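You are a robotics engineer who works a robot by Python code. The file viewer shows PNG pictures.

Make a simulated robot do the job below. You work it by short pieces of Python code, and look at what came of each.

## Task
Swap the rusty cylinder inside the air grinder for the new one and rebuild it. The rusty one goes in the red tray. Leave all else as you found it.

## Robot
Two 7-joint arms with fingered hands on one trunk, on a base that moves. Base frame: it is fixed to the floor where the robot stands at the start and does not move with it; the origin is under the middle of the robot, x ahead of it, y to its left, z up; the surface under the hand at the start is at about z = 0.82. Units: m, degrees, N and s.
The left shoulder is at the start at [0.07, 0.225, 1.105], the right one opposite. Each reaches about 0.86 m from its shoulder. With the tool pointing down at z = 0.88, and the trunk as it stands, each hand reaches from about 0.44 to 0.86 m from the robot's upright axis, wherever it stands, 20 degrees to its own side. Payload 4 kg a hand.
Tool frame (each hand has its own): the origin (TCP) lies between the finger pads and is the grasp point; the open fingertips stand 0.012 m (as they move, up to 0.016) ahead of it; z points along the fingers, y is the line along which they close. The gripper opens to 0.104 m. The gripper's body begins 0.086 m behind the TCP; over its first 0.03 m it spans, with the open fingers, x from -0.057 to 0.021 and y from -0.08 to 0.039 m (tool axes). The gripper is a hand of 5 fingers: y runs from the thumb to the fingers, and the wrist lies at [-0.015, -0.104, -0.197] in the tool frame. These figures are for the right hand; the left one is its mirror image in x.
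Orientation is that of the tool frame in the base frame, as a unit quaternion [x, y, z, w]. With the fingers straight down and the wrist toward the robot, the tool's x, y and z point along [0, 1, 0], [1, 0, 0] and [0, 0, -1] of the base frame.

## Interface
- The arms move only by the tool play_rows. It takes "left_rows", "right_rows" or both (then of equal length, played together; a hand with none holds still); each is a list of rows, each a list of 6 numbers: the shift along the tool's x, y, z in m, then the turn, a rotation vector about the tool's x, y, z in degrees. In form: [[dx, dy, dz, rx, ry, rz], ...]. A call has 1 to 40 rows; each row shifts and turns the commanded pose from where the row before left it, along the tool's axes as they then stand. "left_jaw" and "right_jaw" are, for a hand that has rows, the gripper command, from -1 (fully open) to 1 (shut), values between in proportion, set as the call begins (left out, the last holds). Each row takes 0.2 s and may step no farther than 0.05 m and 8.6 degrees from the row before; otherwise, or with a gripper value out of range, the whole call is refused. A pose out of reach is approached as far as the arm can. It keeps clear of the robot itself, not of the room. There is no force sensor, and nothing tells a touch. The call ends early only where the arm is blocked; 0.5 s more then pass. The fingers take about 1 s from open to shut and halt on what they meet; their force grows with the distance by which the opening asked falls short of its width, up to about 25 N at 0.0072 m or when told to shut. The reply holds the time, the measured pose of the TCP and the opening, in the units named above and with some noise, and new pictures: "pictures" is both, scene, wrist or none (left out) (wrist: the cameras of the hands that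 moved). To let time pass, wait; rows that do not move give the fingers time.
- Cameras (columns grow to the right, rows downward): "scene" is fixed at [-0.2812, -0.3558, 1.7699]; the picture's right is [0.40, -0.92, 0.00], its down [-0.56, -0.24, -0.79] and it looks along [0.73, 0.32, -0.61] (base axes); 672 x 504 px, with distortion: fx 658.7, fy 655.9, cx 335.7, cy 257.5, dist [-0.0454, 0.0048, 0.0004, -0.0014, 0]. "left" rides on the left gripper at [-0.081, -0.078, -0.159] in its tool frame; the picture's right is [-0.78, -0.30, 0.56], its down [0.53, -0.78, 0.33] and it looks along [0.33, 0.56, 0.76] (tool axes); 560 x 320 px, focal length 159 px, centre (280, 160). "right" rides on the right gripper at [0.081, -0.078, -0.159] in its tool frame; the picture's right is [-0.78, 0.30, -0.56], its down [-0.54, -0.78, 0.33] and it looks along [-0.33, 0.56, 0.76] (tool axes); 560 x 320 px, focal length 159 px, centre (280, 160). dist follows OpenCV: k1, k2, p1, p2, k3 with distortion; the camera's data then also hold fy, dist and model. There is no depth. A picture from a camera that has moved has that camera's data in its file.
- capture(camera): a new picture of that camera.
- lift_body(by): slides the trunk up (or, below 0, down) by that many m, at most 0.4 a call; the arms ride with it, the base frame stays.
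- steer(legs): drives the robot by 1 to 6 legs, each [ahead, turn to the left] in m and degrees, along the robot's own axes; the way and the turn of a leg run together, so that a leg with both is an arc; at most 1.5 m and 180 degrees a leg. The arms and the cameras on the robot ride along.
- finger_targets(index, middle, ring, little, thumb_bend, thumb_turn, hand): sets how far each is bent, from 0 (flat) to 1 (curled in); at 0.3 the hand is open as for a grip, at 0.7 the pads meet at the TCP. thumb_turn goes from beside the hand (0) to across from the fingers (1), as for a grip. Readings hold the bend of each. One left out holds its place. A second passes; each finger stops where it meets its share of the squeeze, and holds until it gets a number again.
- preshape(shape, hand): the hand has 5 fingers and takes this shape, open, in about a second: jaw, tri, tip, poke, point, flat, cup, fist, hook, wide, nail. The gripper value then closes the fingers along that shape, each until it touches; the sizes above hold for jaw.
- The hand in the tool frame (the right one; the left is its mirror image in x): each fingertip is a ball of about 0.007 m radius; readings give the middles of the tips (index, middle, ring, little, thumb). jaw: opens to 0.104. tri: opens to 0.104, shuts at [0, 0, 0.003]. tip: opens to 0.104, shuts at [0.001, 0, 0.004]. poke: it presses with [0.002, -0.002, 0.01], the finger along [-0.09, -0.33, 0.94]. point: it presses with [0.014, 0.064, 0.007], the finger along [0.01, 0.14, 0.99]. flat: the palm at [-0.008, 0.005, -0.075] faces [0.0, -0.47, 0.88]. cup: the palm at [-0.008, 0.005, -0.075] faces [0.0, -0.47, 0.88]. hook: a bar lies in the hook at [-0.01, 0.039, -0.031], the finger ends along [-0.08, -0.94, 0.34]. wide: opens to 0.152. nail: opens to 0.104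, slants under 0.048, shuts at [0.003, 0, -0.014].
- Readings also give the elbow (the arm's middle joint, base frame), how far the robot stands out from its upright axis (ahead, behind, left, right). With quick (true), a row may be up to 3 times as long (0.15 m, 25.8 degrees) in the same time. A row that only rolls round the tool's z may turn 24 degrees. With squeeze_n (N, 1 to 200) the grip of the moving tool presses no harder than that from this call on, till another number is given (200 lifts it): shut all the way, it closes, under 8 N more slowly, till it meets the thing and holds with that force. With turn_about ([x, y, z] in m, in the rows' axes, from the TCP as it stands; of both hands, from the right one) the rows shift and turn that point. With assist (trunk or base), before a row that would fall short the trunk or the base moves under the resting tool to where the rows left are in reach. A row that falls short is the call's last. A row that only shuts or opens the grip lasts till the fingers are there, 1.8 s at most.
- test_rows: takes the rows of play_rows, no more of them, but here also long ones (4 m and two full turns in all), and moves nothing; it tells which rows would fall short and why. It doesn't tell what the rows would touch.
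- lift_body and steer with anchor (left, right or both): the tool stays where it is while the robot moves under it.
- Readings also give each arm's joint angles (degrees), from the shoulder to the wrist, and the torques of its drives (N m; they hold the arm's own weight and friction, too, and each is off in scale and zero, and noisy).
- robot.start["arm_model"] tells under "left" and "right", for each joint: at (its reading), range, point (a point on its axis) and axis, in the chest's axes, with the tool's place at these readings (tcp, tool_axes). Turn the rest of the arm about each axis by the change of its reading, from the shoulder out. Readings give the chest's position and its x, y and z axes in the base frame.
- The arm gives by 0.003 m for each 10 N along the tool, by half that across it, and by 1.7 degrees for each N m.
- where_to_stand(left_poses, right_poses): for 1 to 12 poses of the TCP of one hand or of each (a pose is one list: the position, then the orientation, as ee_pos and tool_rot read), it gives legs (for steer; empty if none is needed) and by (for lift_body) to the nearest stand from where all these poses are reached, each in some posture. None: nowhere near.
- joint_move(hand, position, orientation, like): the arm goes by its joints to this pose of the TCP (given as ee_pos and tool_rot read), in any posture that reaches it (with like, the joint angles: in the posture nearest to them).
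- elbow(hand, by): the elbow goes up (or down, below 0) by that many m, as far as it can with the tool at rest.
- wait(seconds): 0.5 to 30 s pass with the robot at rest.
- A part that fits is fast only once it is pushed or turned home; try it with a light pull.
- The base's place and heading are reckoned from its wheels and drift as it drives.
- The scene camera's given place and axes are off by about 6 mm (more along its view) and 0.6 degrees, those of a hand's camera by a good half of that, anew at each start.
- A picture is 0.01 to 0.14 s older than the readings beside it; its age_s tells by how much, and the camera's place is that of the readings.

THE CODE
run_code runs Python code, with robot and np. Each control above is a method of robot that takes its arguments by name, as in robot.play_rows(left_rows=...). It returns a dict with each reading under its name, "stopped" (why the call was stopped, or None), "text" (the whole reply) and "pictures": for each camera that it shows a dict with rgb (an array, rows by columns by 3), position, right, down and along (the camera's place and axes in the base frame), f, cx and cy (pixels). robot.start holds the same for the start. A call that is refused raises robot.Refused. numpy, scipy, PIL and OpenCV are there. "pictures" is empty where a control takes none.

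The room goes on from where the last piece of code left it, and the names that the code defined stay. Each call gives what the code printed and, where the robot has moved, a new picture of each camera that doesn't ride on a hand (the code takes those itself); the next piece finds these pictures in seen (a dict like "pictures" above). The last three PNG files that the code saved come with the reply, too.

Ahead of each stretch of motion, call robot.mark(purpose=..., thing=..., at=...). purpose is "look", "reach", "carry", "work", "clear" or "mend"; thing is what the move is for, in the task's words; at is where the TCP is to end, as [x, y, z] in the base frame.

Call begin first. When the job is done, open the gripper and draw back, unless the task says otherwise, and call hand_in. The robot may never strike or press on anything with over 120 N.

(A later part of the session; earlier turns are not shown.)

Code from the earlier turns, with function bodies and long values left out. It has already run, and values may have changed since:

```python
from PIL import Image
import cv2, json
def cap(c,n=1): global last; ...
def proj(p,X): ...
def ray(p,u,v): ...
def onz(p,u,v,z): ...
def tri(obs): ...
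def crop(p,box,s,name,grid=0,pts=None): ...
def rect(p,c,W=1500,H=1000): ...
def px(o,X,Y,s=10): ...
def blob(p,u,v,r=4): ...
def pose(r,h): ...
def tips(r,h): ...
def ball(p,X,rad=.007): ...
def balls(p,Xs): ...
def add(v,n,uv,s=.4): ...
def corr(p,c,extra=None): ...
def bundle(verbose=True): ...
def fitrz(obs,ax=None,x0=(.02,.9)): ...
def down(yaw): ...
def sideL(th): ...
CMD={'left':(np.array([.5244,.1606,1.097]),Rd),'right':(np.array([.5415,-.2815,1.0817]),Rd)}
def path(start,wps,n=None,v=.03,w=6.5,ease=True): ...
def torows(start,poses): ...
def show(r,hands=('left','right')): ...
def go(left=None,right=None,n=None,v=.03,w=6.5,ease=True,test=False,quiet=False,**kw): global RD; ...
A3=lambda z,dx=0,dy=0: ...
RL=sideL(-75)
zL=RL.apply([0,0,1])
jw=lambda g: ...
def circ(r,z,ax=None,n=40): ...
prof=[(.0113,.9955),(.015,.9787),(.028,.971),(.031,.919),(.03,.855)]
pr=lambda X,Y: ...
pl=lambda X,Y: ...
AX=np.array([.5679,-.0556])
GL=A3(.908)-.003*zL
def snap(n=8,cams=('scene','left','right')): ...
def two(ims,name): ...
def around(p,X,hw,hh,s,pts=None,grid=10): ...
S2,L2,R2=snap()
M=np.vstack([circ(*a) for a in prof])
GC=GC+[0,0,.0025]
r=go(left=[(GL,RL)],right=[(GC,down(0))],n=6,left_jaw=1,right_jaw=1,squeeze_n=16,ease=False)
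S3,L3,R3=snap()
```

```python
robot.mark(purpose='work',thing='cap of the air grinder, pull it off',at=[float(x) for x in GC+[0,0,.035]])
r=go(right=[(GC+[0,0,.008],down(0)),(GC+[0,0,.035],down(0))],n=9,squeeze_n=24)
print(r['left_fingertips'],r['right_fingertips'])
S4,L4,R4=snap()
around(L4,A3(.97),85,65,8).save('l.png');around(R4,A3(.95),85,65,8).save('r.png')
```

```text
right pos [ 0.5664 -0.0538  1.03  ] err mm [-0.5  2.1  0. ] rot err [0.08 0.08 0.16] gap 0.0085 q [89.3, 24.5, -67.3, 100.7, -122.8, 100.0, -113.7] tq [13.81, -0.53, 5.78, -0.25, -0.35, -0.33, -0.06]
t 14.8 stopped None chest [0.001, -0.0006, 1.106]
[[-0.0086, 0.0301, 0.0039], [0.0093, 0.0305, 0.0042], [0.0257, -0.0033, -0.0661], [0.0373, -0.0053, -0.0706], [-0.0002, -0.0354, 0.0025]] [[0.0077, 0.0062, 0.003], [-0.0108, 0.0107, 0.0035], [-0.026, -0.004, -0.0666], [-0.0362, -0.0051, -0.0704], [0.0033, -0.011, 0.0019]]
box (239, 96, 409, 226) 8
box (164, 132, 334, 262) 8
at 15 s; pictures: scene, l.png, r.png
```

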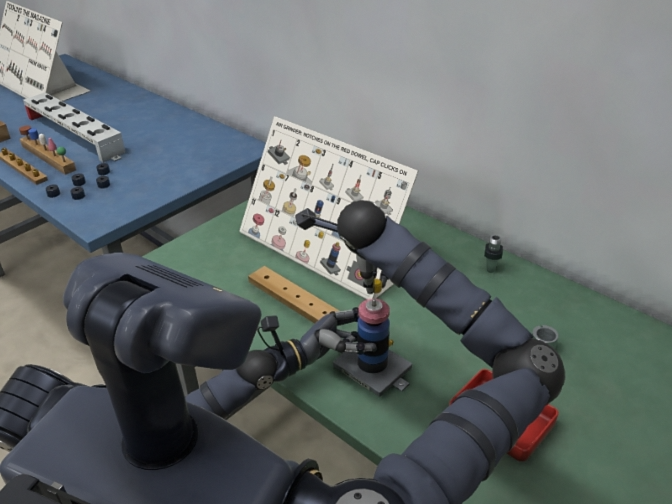

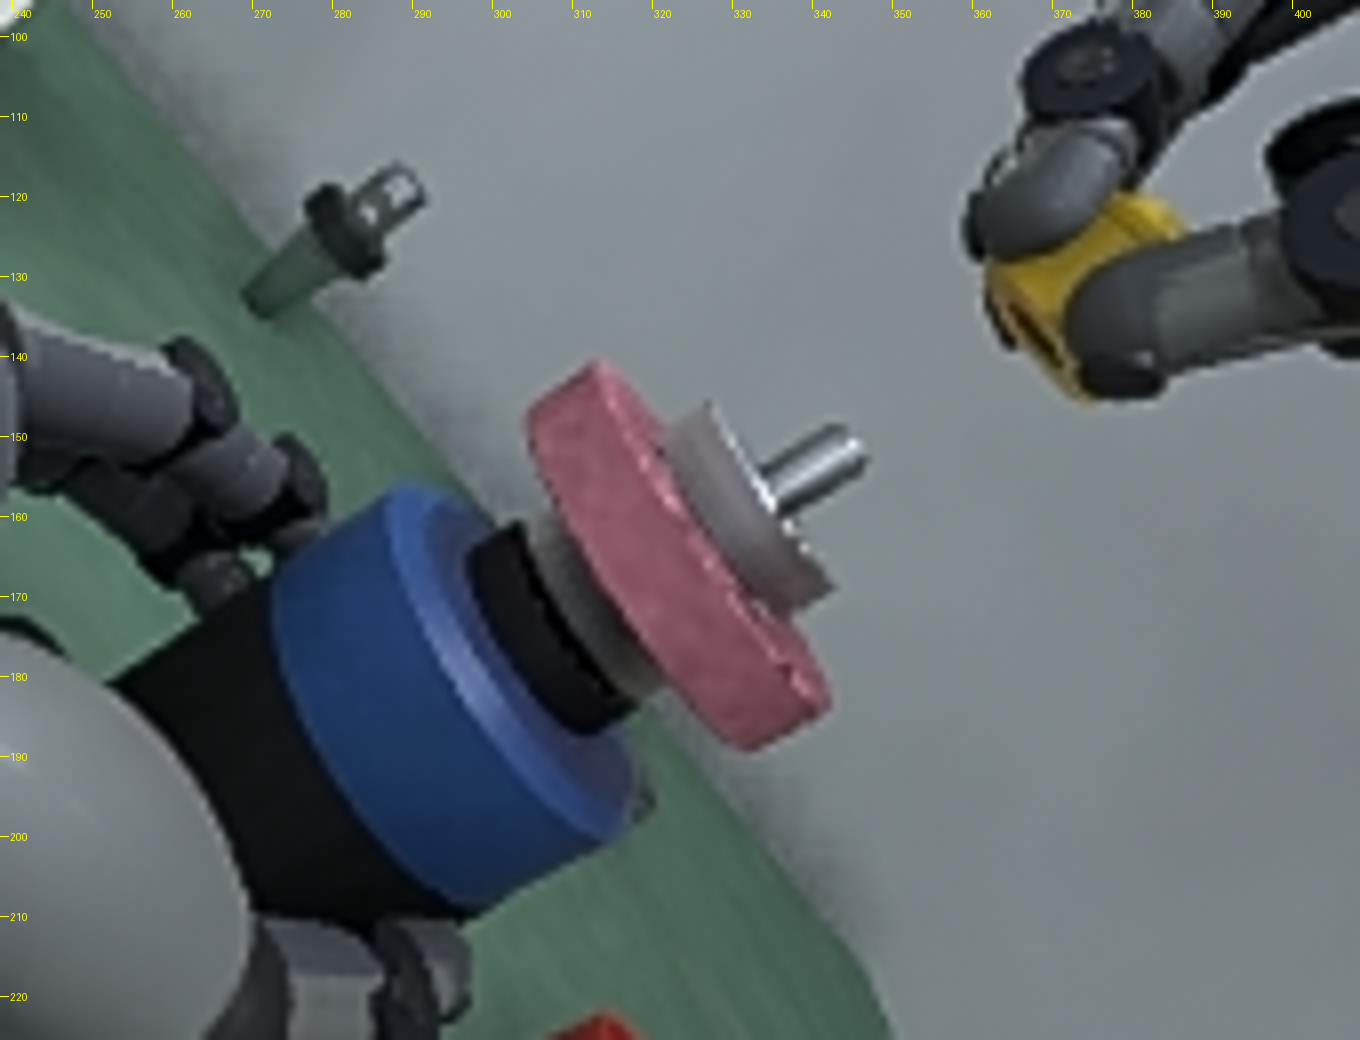

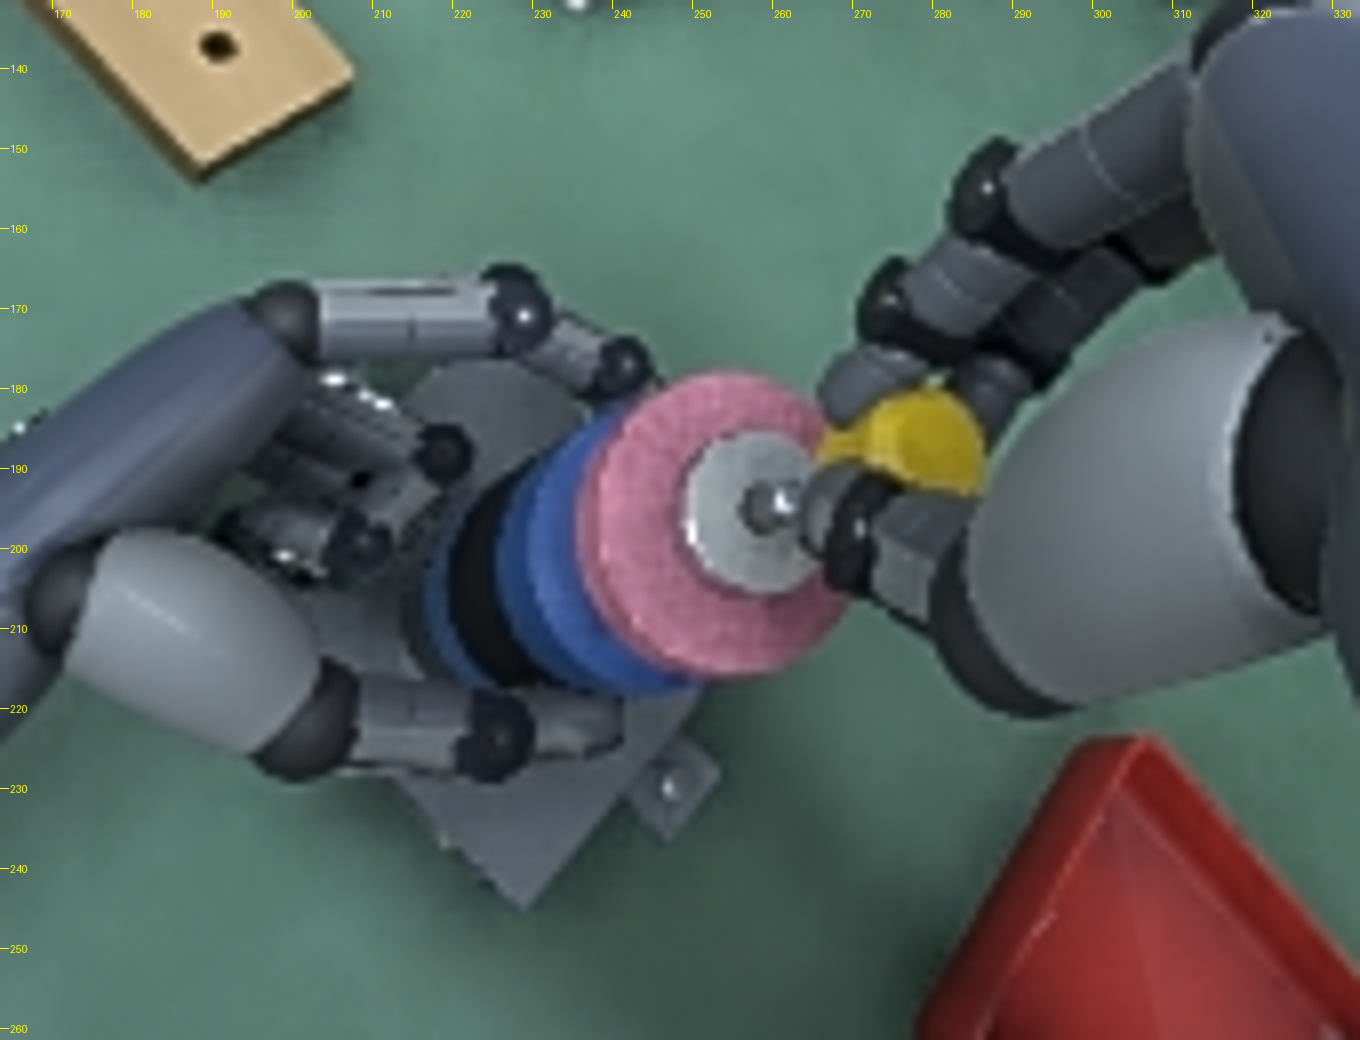

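```python
def onaxis(p,u,v,ax=None):
    ax=AX if ax is None else ax
    d=ray(p,u,v);o=p['position'];s=((ax-o[:2])@d[:2])/(d[:2]@d[:2]);X=o+s*d
    return X.round(4)
o=(239,96)
for n,a in(('cap bot',(1038,328)),('spindle top',(850,440)),('flange top',(770,494)),('sp l',(795,448)),('sp r',(822,488))): print(n,onaxis(L4,*px(o,*a,8)))
print(RD['left_finger_gap'])
def upright(p,X,half=.05,res=.0001,hh=None,name=None,pts=None,ticks=True):
    """virtual view toward X with world z up; scale res m/px at X"""
    X=np.array(X,float);d=X-p['position'];D=np.linalg.norm(d);d/=D
    a=np.cross(d,[0,0,1.]);a/=np.linalg.norm(a);b=np.cross(d,a)
    hh=half if hh is None else hh
    nx=int(2*half/res);ny=int(2*hh/res)
    xx,yy=np.meshgrid((np.arange(nx)-nx/2)*res,(np.arange(ny)-ny/2)*res)
    uv=proj(p,X+xx.reshape(-1,1)*a+yy.reshape(-1,1)*b).astype(np.float32).reshape(ny,nx,2)
    im=cv2.remap(p['rgbf'],uv[...,0],uv[...,1],cv2.INTER_CUBIC)
    im=Image.fromarray(np.clip(im*p.get('gain',1.),0,255).astype(np.uint8))
    q=dict(position=p['position'],right=a,down=b,along=d,f=D/res,cx=nx/2,cy=ny/2)
    from PIL import ImageDraw
    dr=ImageDraw.Draw(im)
    if pts is not None:
        for u,v in proj(q,pts): dr.ellipse([u-1,v-1,u+1,v+1],fill='cyan')
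    if name: im.save(name)
    return im,q
L4['gain']=1.5
im,q=upright(L4,A3(.97),.06,.00012,.08,'l.png',np.array([A3(z) for z in np.arange(.9,1.05,.01)]))
```

```text
cap bot [ 0.5668 -0.0565  1.0189]
spindle top [ 0.5671 -0.0563  0.9936]
flange top [ 0.5667 -0.0566  0.9816]
sp l [ 0.5693 -0.0544  0.9875]
sp r [ 0.5645 -0.0585  0.9874]
0.0483
at 15 s; pictures: l.png
```

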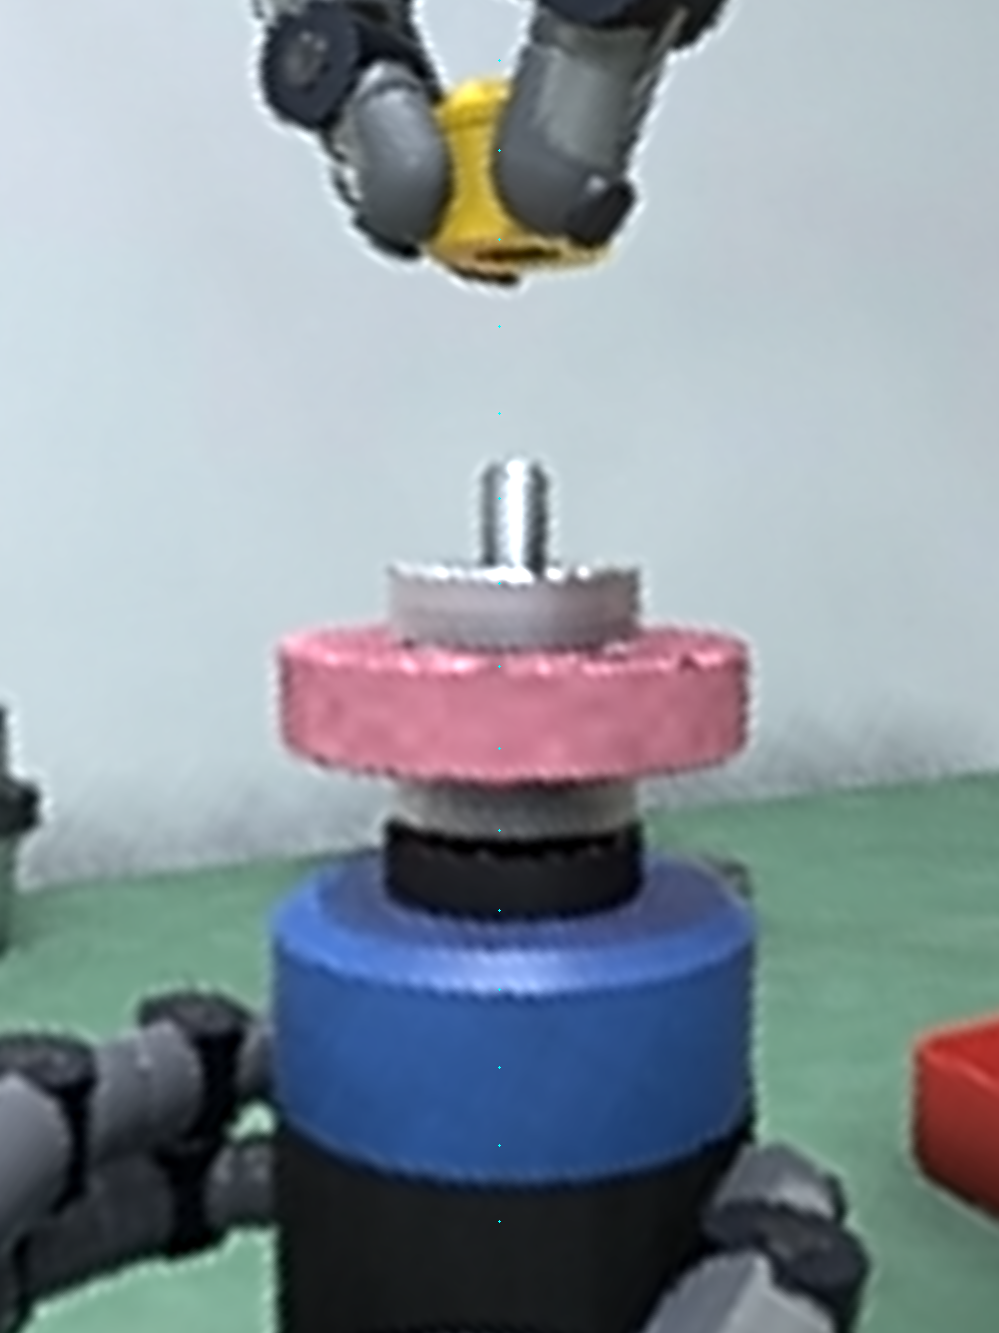

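```python
CAPP=np.array([.725,-.135,.8355])
robot.mark(purpose='carry',thing='cap, to a free spot on the bench',at=[float(x) for x in CAPP])
r=go(right=[([.63,-.09,1.03],down(0)),([.715,-.13,.93],down(0)),(CAPP+[0,0,.02],down(0)),(CAPP,down(0))],n=16,squeeze_n=9)
print(r['left_finger_gap'],r['left_fingertips'],r['right_fingertips'])
S5,L5,R5=snap()
L5['gain']=1.5
two([upright(R5,CAPP-[0,0,.005],.04,.00015)[0],upright(S5,CAPP-[0,0,.005],.04,.00015)[0],upright(L5,CAPP-[0,0,.005],.04,.00015)[0]],'a.png')
crop(R5,(0,0,560,320),2.5,'r.png',20)
```

```text
right pos [ 0.7262 -0.1332  0.8336] err mm [ 1.2  1.8 -1.9] rot err [0.08 0.08 0.08] gap 0.0098 q [74.2, 22.6, -74.3, 65.2, -132.6, 64.7, -134.5] tq [15.75, -0.26, 5.19, 1.52, -0.27, -0.78, -0.05]
t 18.4 stopped None chest [0.0011, -0.0006, 1.1063]
0.0486 [[-0.0086, 0.0301, 0.0039], [0.0093, 0.0305, 0.0042], [0.0257, -0.0033, -0.0661], [0.0373, -0.0053, -0.0706], [-0.0002, -0.0354, 0.0025]] [[0.0085, 0.0073, 0.0035], [-0.0094, 0.0112, 0.003], [-0.026, -0.004, -0.0666], [-0.0362, -0.0051, -0.0704], [-0.0004, -0.0144, 0.0031]]
at 18 s; pictures: scene, a.png, r.png
```

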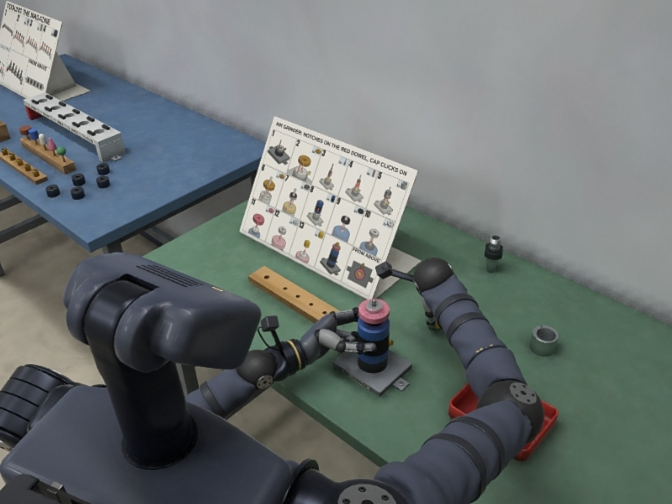

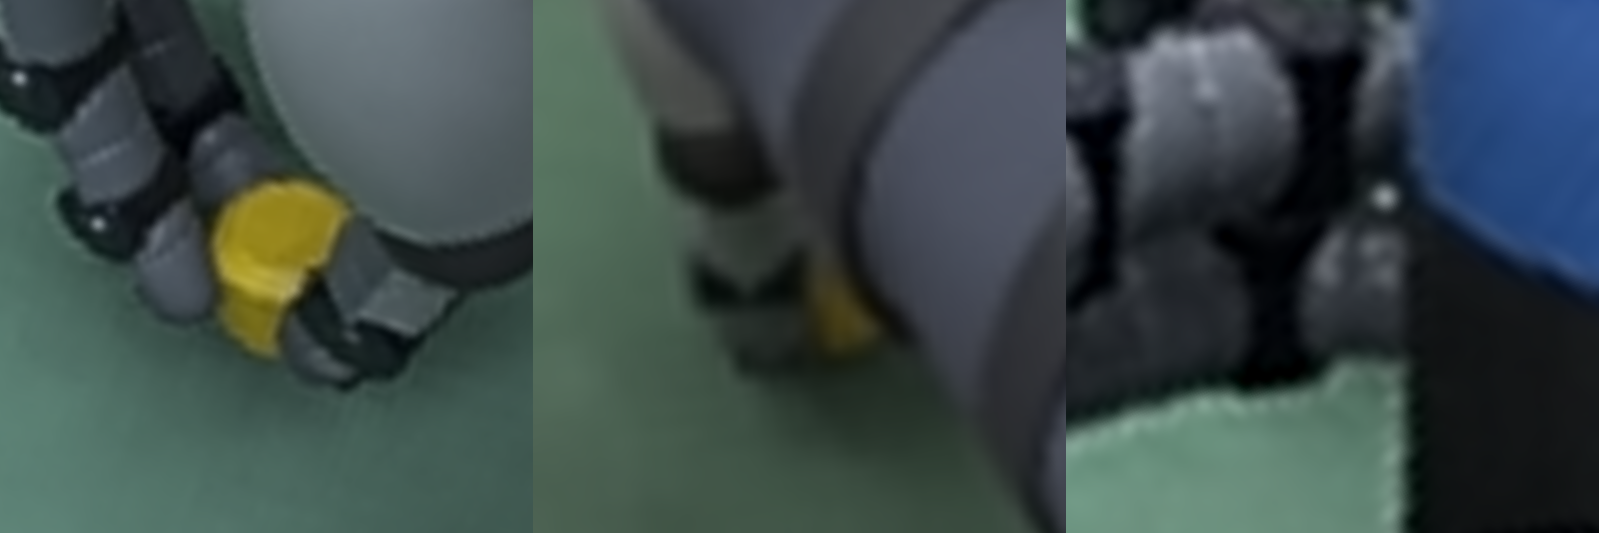

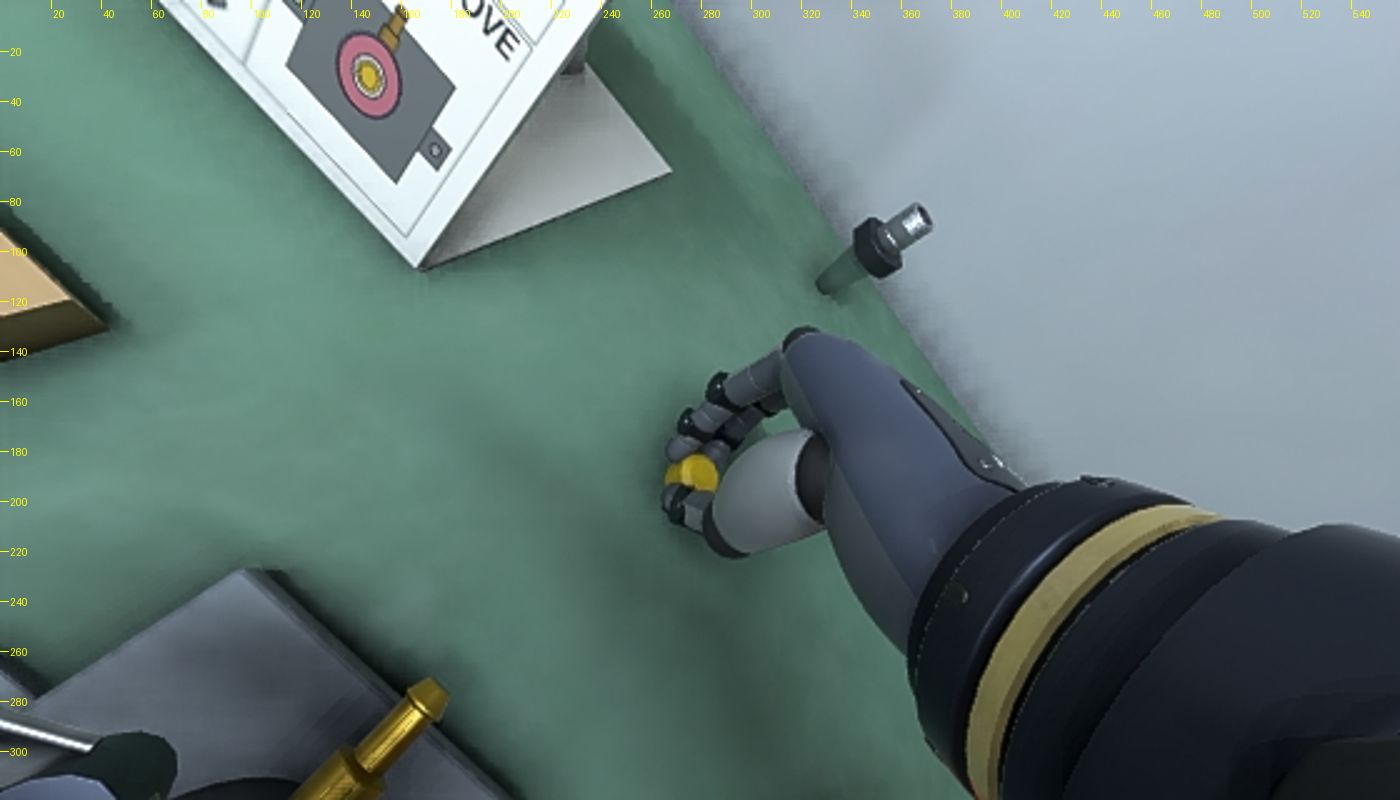

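```python
CMD['right']=(CMD['right'][0]+[.0002,.0011,-.0009],CMD['right'][1])
CAPP=CMD['right'][0].copy()
robot.mark(purpose='clear',thing='cap',at=[.60,-.23,1.03])
r=go(right=[(CAPP-[0,0,.0005],down(0))],n=3,right_jaw=jw(.045),quiet=True)
R6=snap(8,['right'])[0];print(r['right_fingertips'])
r=go(right=[(CAPP+[0,0,.03],down(0)),([.70,-.19,.94],down(0)),([.60,-.23,1.03],down(0))],n=12)
S7,L7,R7=snap()
two([upright(R6,CAPP-[0,0,.005],.04,.00015)[0],upright(S7,CAPP-[0,0,.005],.04,.00015)[0],upright(R7,CAPP-[0,0,.005],.04,.00015)[0]],'a.png')
crop(R7,(0,0,560,320),2.5,'r.png',20)
```

```text
[[0.0089, 0.029, 0.0043], [-0.0077, 0.0289, 0.0039], [-0.0248, -0.0066, -0.0557], [-0.0373, -0.0084, -0.0623], [0.0, -0.0317, 0.0029]]
right pos [ 0.6007 -0.23    1.0316] err mm [0.7 0.  1.6] rot err [0.   0.   0.08] gap 0.0448 q [87.6, 47.6, -64.1, 99.6, -115.9, 89.2, -133.9] tq [12.96, -0.55, 5.91, -0.47, -0.21, -0.55, -0.07]
t 23.3 stopped None chest [-0.0001, -0.0004, 1.1022]
at 23 s; pictures: scene, a.png, r.png
```

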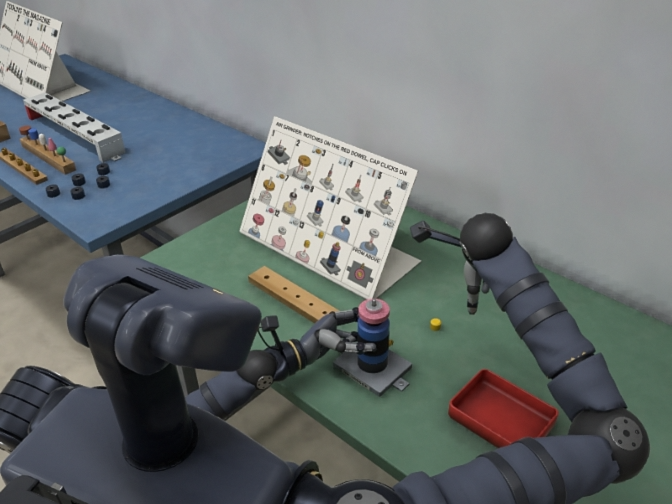

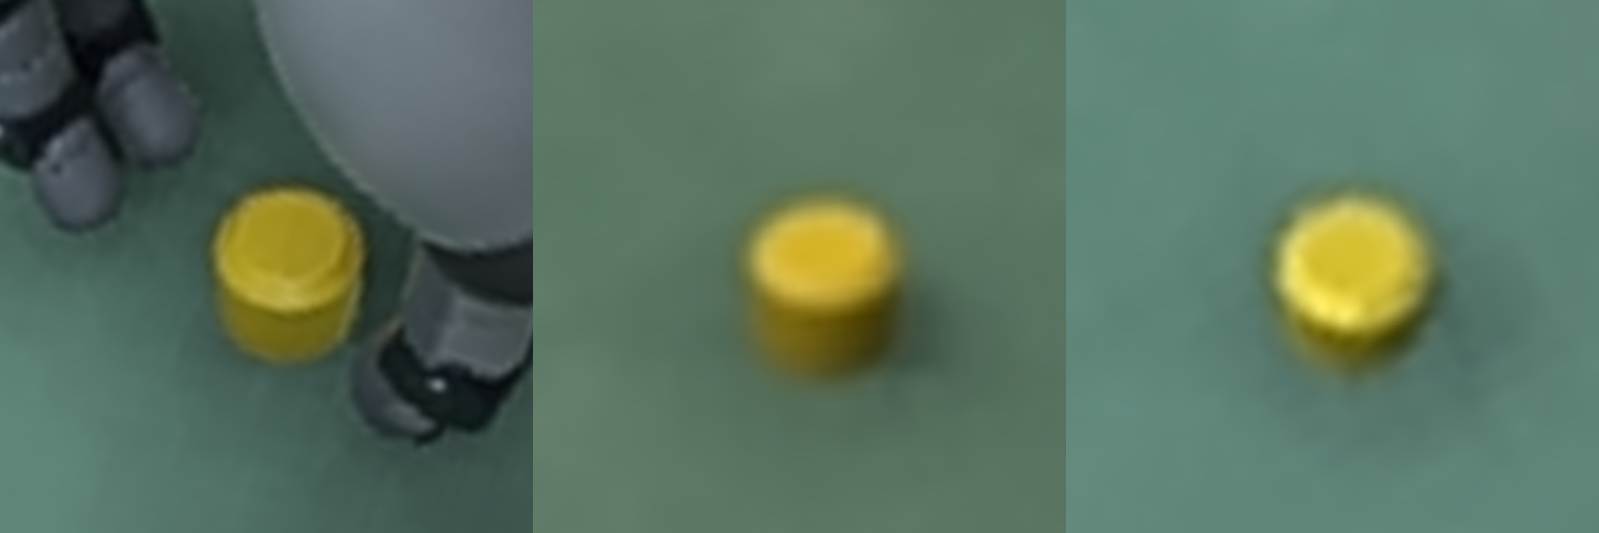

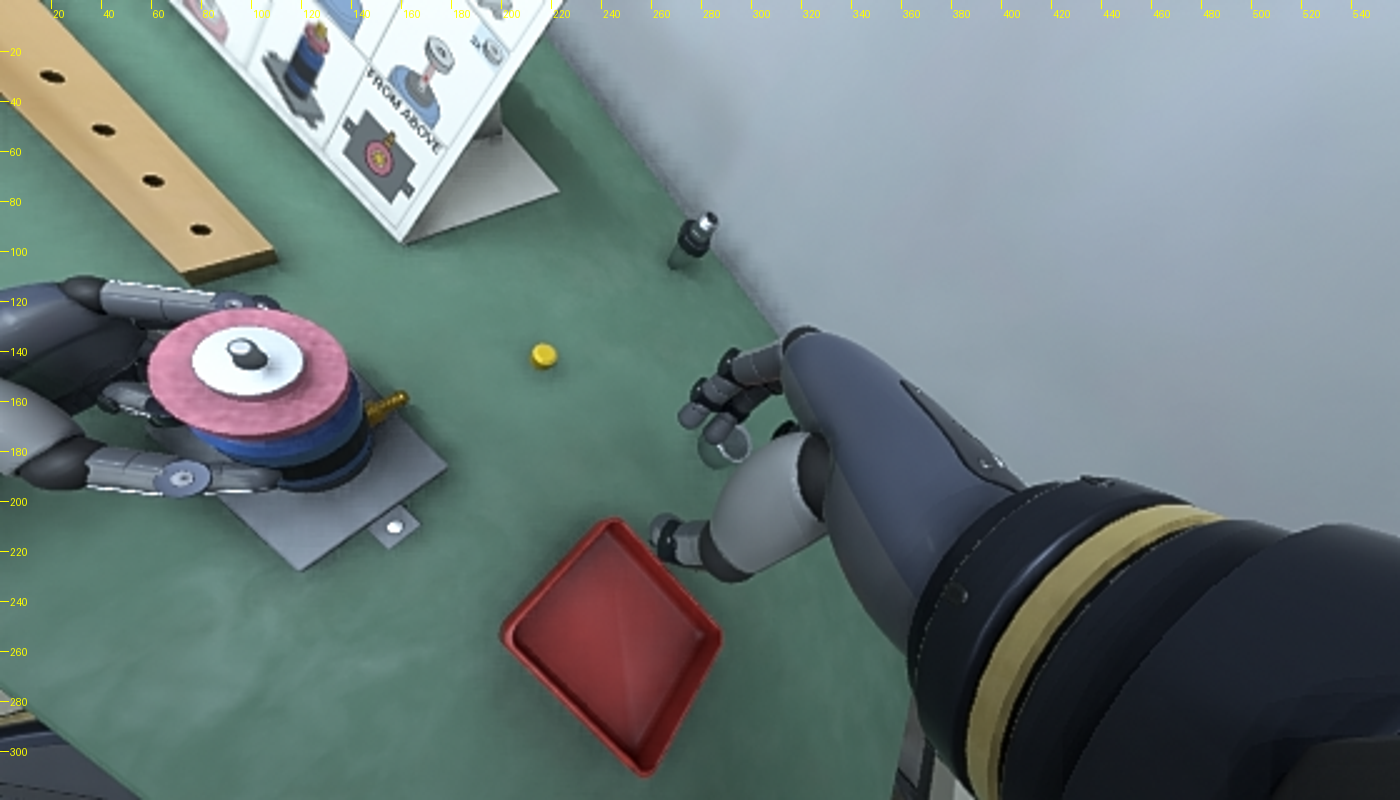

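```python
show(RD,['left'])
robot.mark(purpose='carry',thing='housing with spacer, flanges and wheel, off the spindle',at=[float(x) for x in GL+[0,0,.025]])
r=go(left=[(GL+[0,0,.025],RL)],n=8)
print(r['left_fingertips'])
S8,L8,R8=snap()
L7['gain']=L8['gain']=1.5
two([upright(L7,A3(.955),.045,.00012,.06)[0],upright(L8,A3(.98),.045,.00012,.06)[0]],'a.png')
two([upright(S7,A3(.92),.06,.0002,.09)[0],upright(S8,A3(.92),.06,.0002,.09)[0]],'s.png')
two([upright(R7,A3(.92),.06,.00017)[0],upright(R8,A3(.92),.06,.00017)[0]],'r.png')
```

```text
left pos [ 0.5682 -0.0533  0.9089] err mm [ 1.1 -0.6  0.9] rot err [ 0.13 -0.1   0.06] gap 0.0477 q [16.6, 12.5, -33.1, 105.4, 21.1, -21.7, 89.5] tq [13.0, -0.94, 3.22, 7.62, -0.08, 1.09, -0.09]
t 23.3 stopped None chest [-0.0001, -0.0004, 1.1022]
left pos [ 0.5685 -0.0529  0.9276] err mm [ 1.4 -0.2 -5.4] rot err [ 0.38  0.22 -0.12] gap 0.0487 q [17.7, 11.9, -32.0, 107.9, 21.2, -26.1, 90.0] tq [25.01, -5.0, 9.39, 17.08, 0.41, 4.85, 0.47]
t 25.2 stopped None chest [0.0018, -0.0017, 1.1019]
[[-0.007, 0.0295, 0.0041], [0.0094, 0.0297, 0.0044], [0.0257, -0.0033, -0.0661], [0.0373, -0.0053, -0.0706], [0.0109, -0.037, 0.0013]]
at 25 s; pictures: scene, a.png, s.png, r.png
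```

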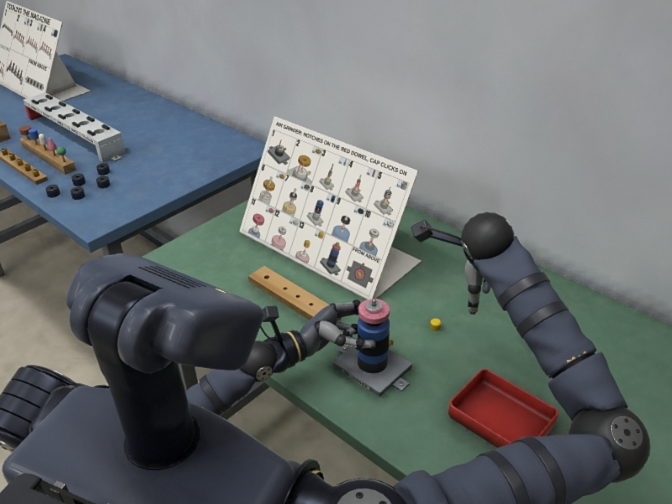

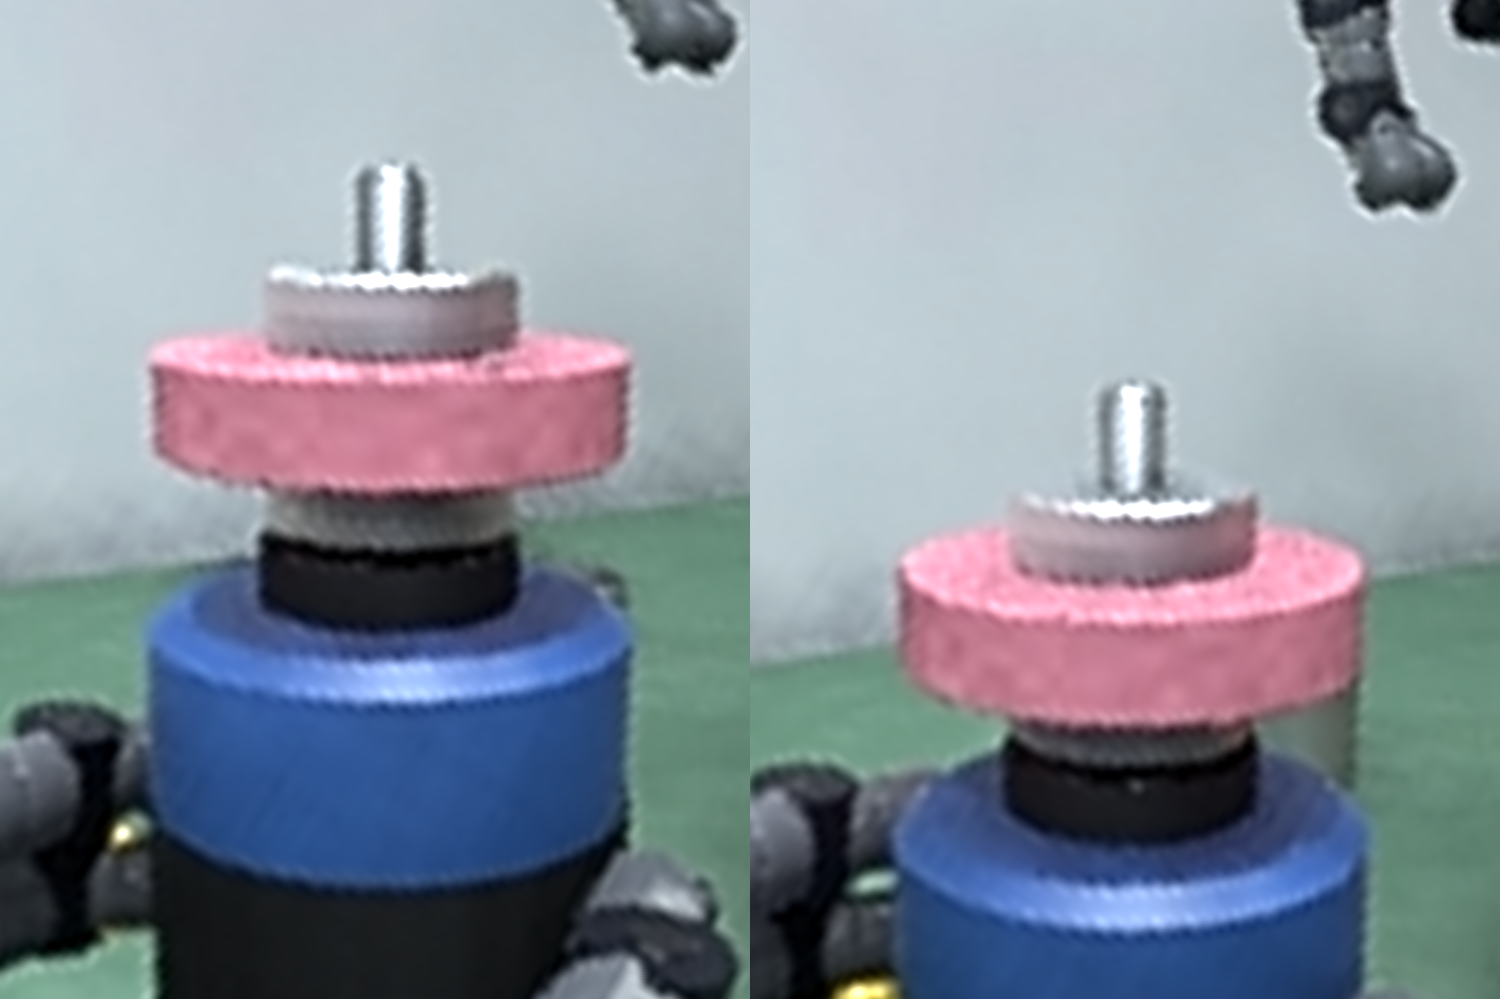

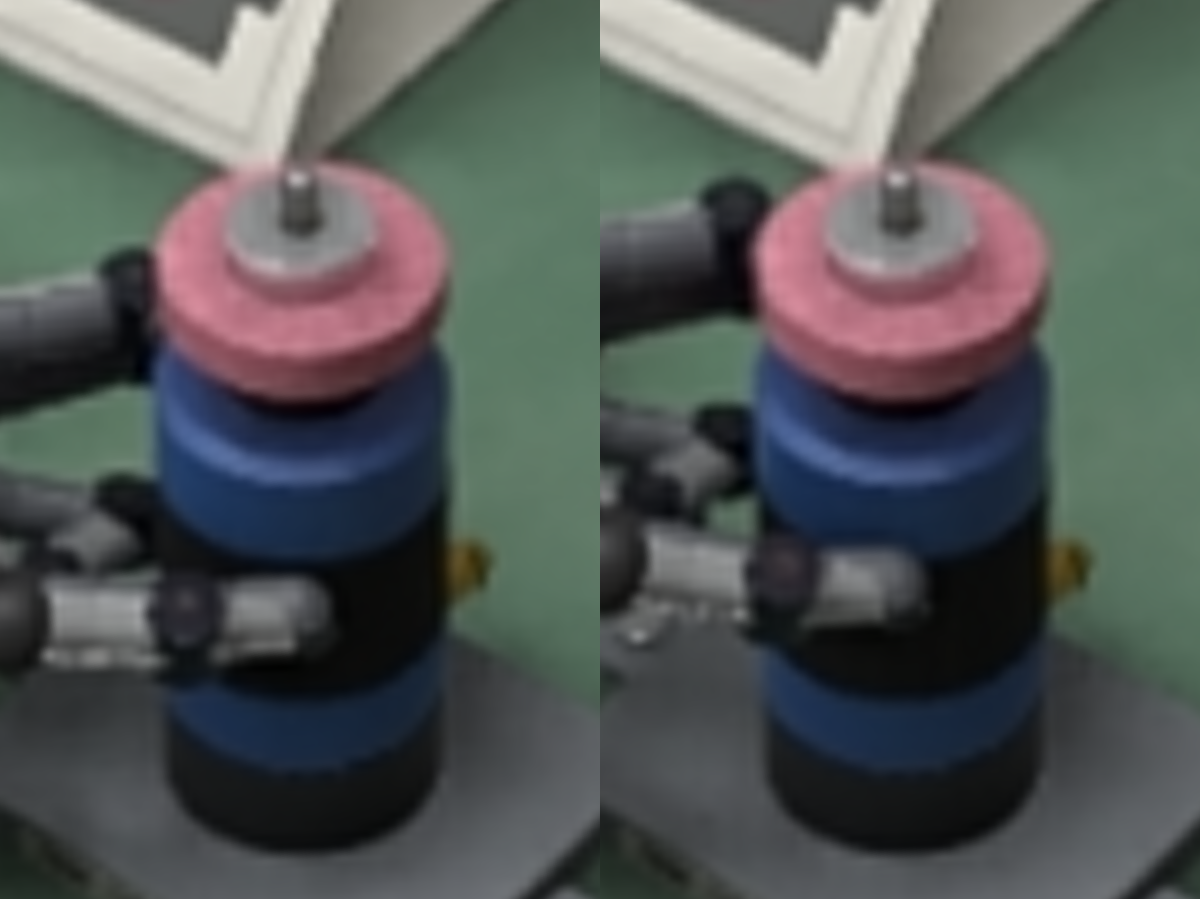

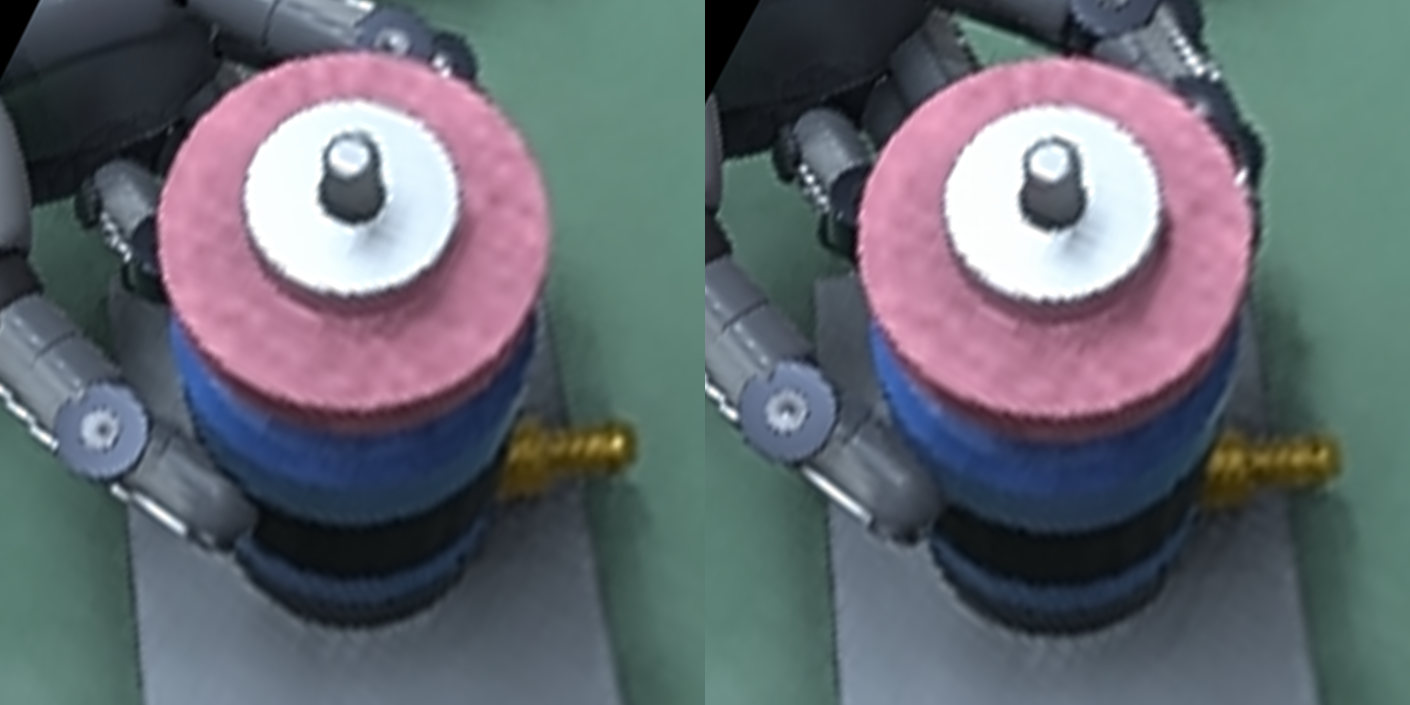

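```python
robot.mark(purpose='reach',thing='top flange',at=[float(x) for x in A3(.992)])
r=go(left=[(GL+[0,0,.012],RL),(GL,RL),(GL,RL)],right=[(A3(1.03,0,-.03),down(0)),(A3(.992,-.0005,0),down(0))],n=12,left_jaw=jw(.08),right_jaw=jw(.040))
print(r['left_fingertips'],r['right_fingertips'])
def ctips(h,r=None):
    r=RD if r is None else r
    t,R=CMD[h];return t+R.apply(np.array(r[h+'_fingertips']))
S9,L9,R9=snap();L9['gain']=1.5
def ballpts(p,Xs,rad=.007):
    out=[]
    for X in Xs:
        d=X-p['position'];d/=np.linalg.norm(d);a=np.cross(d,[0,0,1.]);a/=np.linalg.norm(a);b=np.cross(d,a)
        th=np.linspace(0,2*np.pi,24)[:,None];out.append(X+rad*(np.cos(th)*a+np.sin(th)*b))
    return np.vstack(out)
M=np.vstack([circ(.015,.9787),circ(.028,.971),circ(.004,.991,n=12)])
T=ctips('right')[[0,1,4]]
two([upright(L9,A3(.98),.045,.00012,pts=np.vstack([M,ballpts(L9,T)]))[0],upright(R9,A3(.98),.045,.00012,pts=np.vstack([M,ballpts(R9,T)]))[0]],'a.png')
```

```text
left pos [ 0.567  -0.0528  0.9076] err mm [-0.1 -0.1 -0.4] rot err [ 0.08 -0.16  0.11] gap 0.0786 q [16.1, 12.4, -32.9, 105.1, 21.4, -21.1, 88.8] tq [12.94, -0.53, 3.26, 7.21, 0.07, 1.18, -0.09]
right pos [ 0.5673 -0.0551  0.9942] err mm [-0.1  0.5  2.2] rot err [0.08 0.08 0.08] gap 0.0409 q [86.1, 26.0, -70.4, 103.2, -125.5, 96.8, -111.4] tq [13.27, -1.02, 5.72, -0.28, -0.41, -0.38, -0.03]
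t 27.9 stopped None chest [0.0002, -0.0007, 1.1075]
[[-0.0079, 0.0471, 0.0033], [0.0085, 0.0473, 0.0038], [0.0251, -0.0068, -0.0552], [0.0365, -0.0084, -0.0617], [0.0007, -0.0475, 0.0032]] [[0.0087, 0.0264, 0.0038], [-0.0093, 0.0267, 0.004], [-0.0248, -0.0066, -0.0557], [-0.0373, -0.0084, -0.0623], [-0.0003, -0.0277, 0.003]]
at 28 s; pictures: scene, a.png
```

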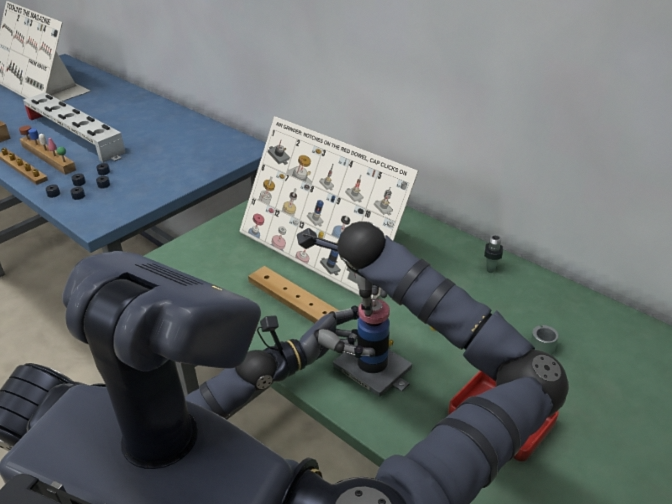

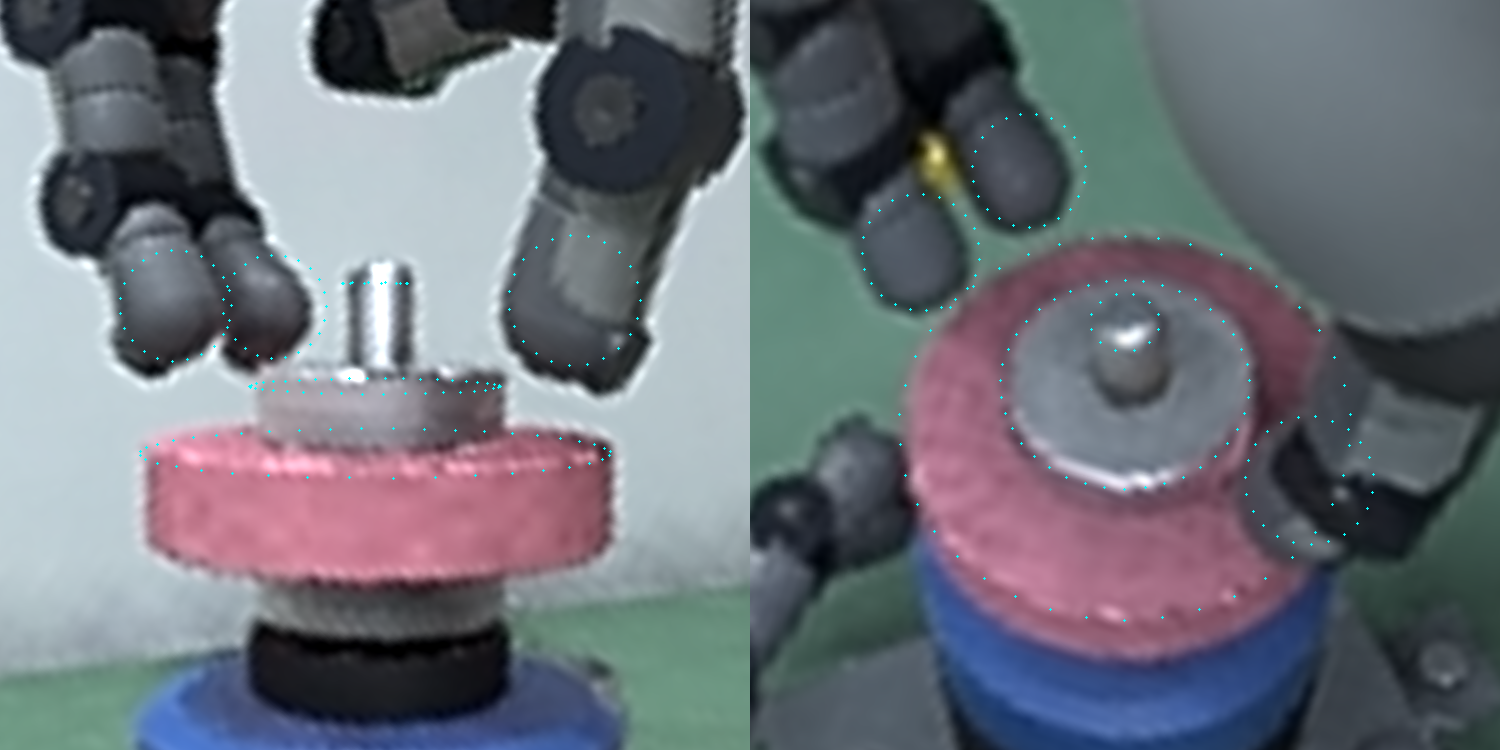

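```python
GF=A3(.9838,-.001,-.0005)
robot.mark(purpose='reach',thing='top flange',at=[float(x) for x in GF])
r=go(right=[(GF,down(0))],n=3,quiet=True)
r=go(right=[(GF,down(0))],n=1,right_jaw=1,squeeze_n=6)
print(r['right_fingertips'])
S10,L10,R10=snap();L10['gain']=1.5
two([upright(L10,A3(.98),.045,.00012)[0],upright(R10,A3(.98),.045,.00012)[0]],'a.png')
```

```text
right pos [ 0.5677 -0.0564  0.985 ] err mm [ 0.8 -0.3  1.2] rot err [0.08 0.08 0.08] gap 0.0349 q [85.4, 26.3, -71.0, 103.4, -126.2, 96.0, -111.2] tq [12.59, -1.04, 5.21, 0.03, -0.18, -0.19, -0.09]
t 29.5 stopped None chest [0.0001, -0.0008, 1.1075]
[[0.0087, 0.0244, 0.0042], [-0.009, 0.021, 0.0033], [-0.0248, -0.0066, -0.0557], [-0.0373, -0.0084, -0.0623], [-0.0003, -0.0272, 0.0032]]
at 30 s; pictures: scene, a.png
```

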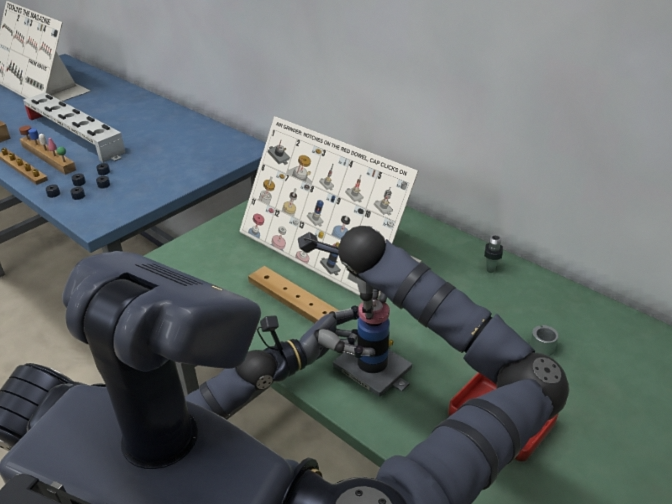

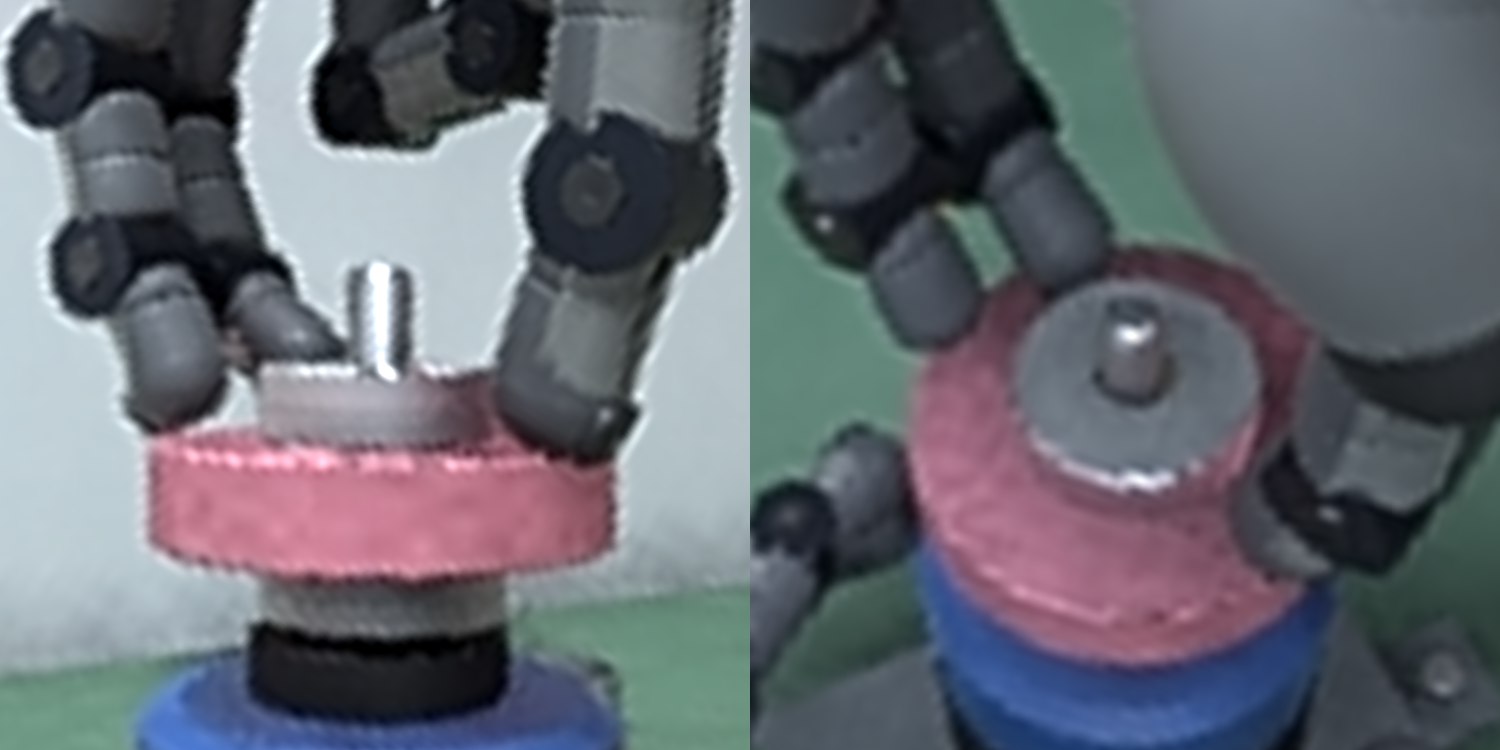

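```python
GF=GF+[0,0,.0015]
robot.mark(purpose='reach',thing='top flange',at=[float(x) for x in GF])
r=go(right=[(GF,down(0))],n=1,quiet=True)
r=go(right=[(GF,down(0))],n=3,right_jaw=1)
print(r['right_fingertips'])
S10,L10,R10=snap();L10['gain']=1.5
two([upright(L10,A3(.98),.045,.00012)[0],upright(R10,A3(.98),.045,.00012)[0]],'a.png')
```

```text
right pos [ 0.5663 -0.0565  0.9858] err mm [-0.6 -0.4  0.5] rot err [0.   0.16 0.08] gap 0.03 q [85.5, 26.3, -70.9, 103.3, -126.0, 96.1, -111.3] tq [13.97, -0.71, 6.2, -0.22, -0.56, -0.7, 0.0]
t 31.4 stopped None chest [-0.0002, -0.001, 1.1075]
[[0.0081, 0.0233, 0.0035], [-0.0089, 0.0169, 0.0042], [-0.0247, -0.0061, -0.0615], [-0.0364, -0.0059, -0.067], [-0.0004, -0.0246, 0.0039]]
at 31 s; pictures: scene, a.png
```

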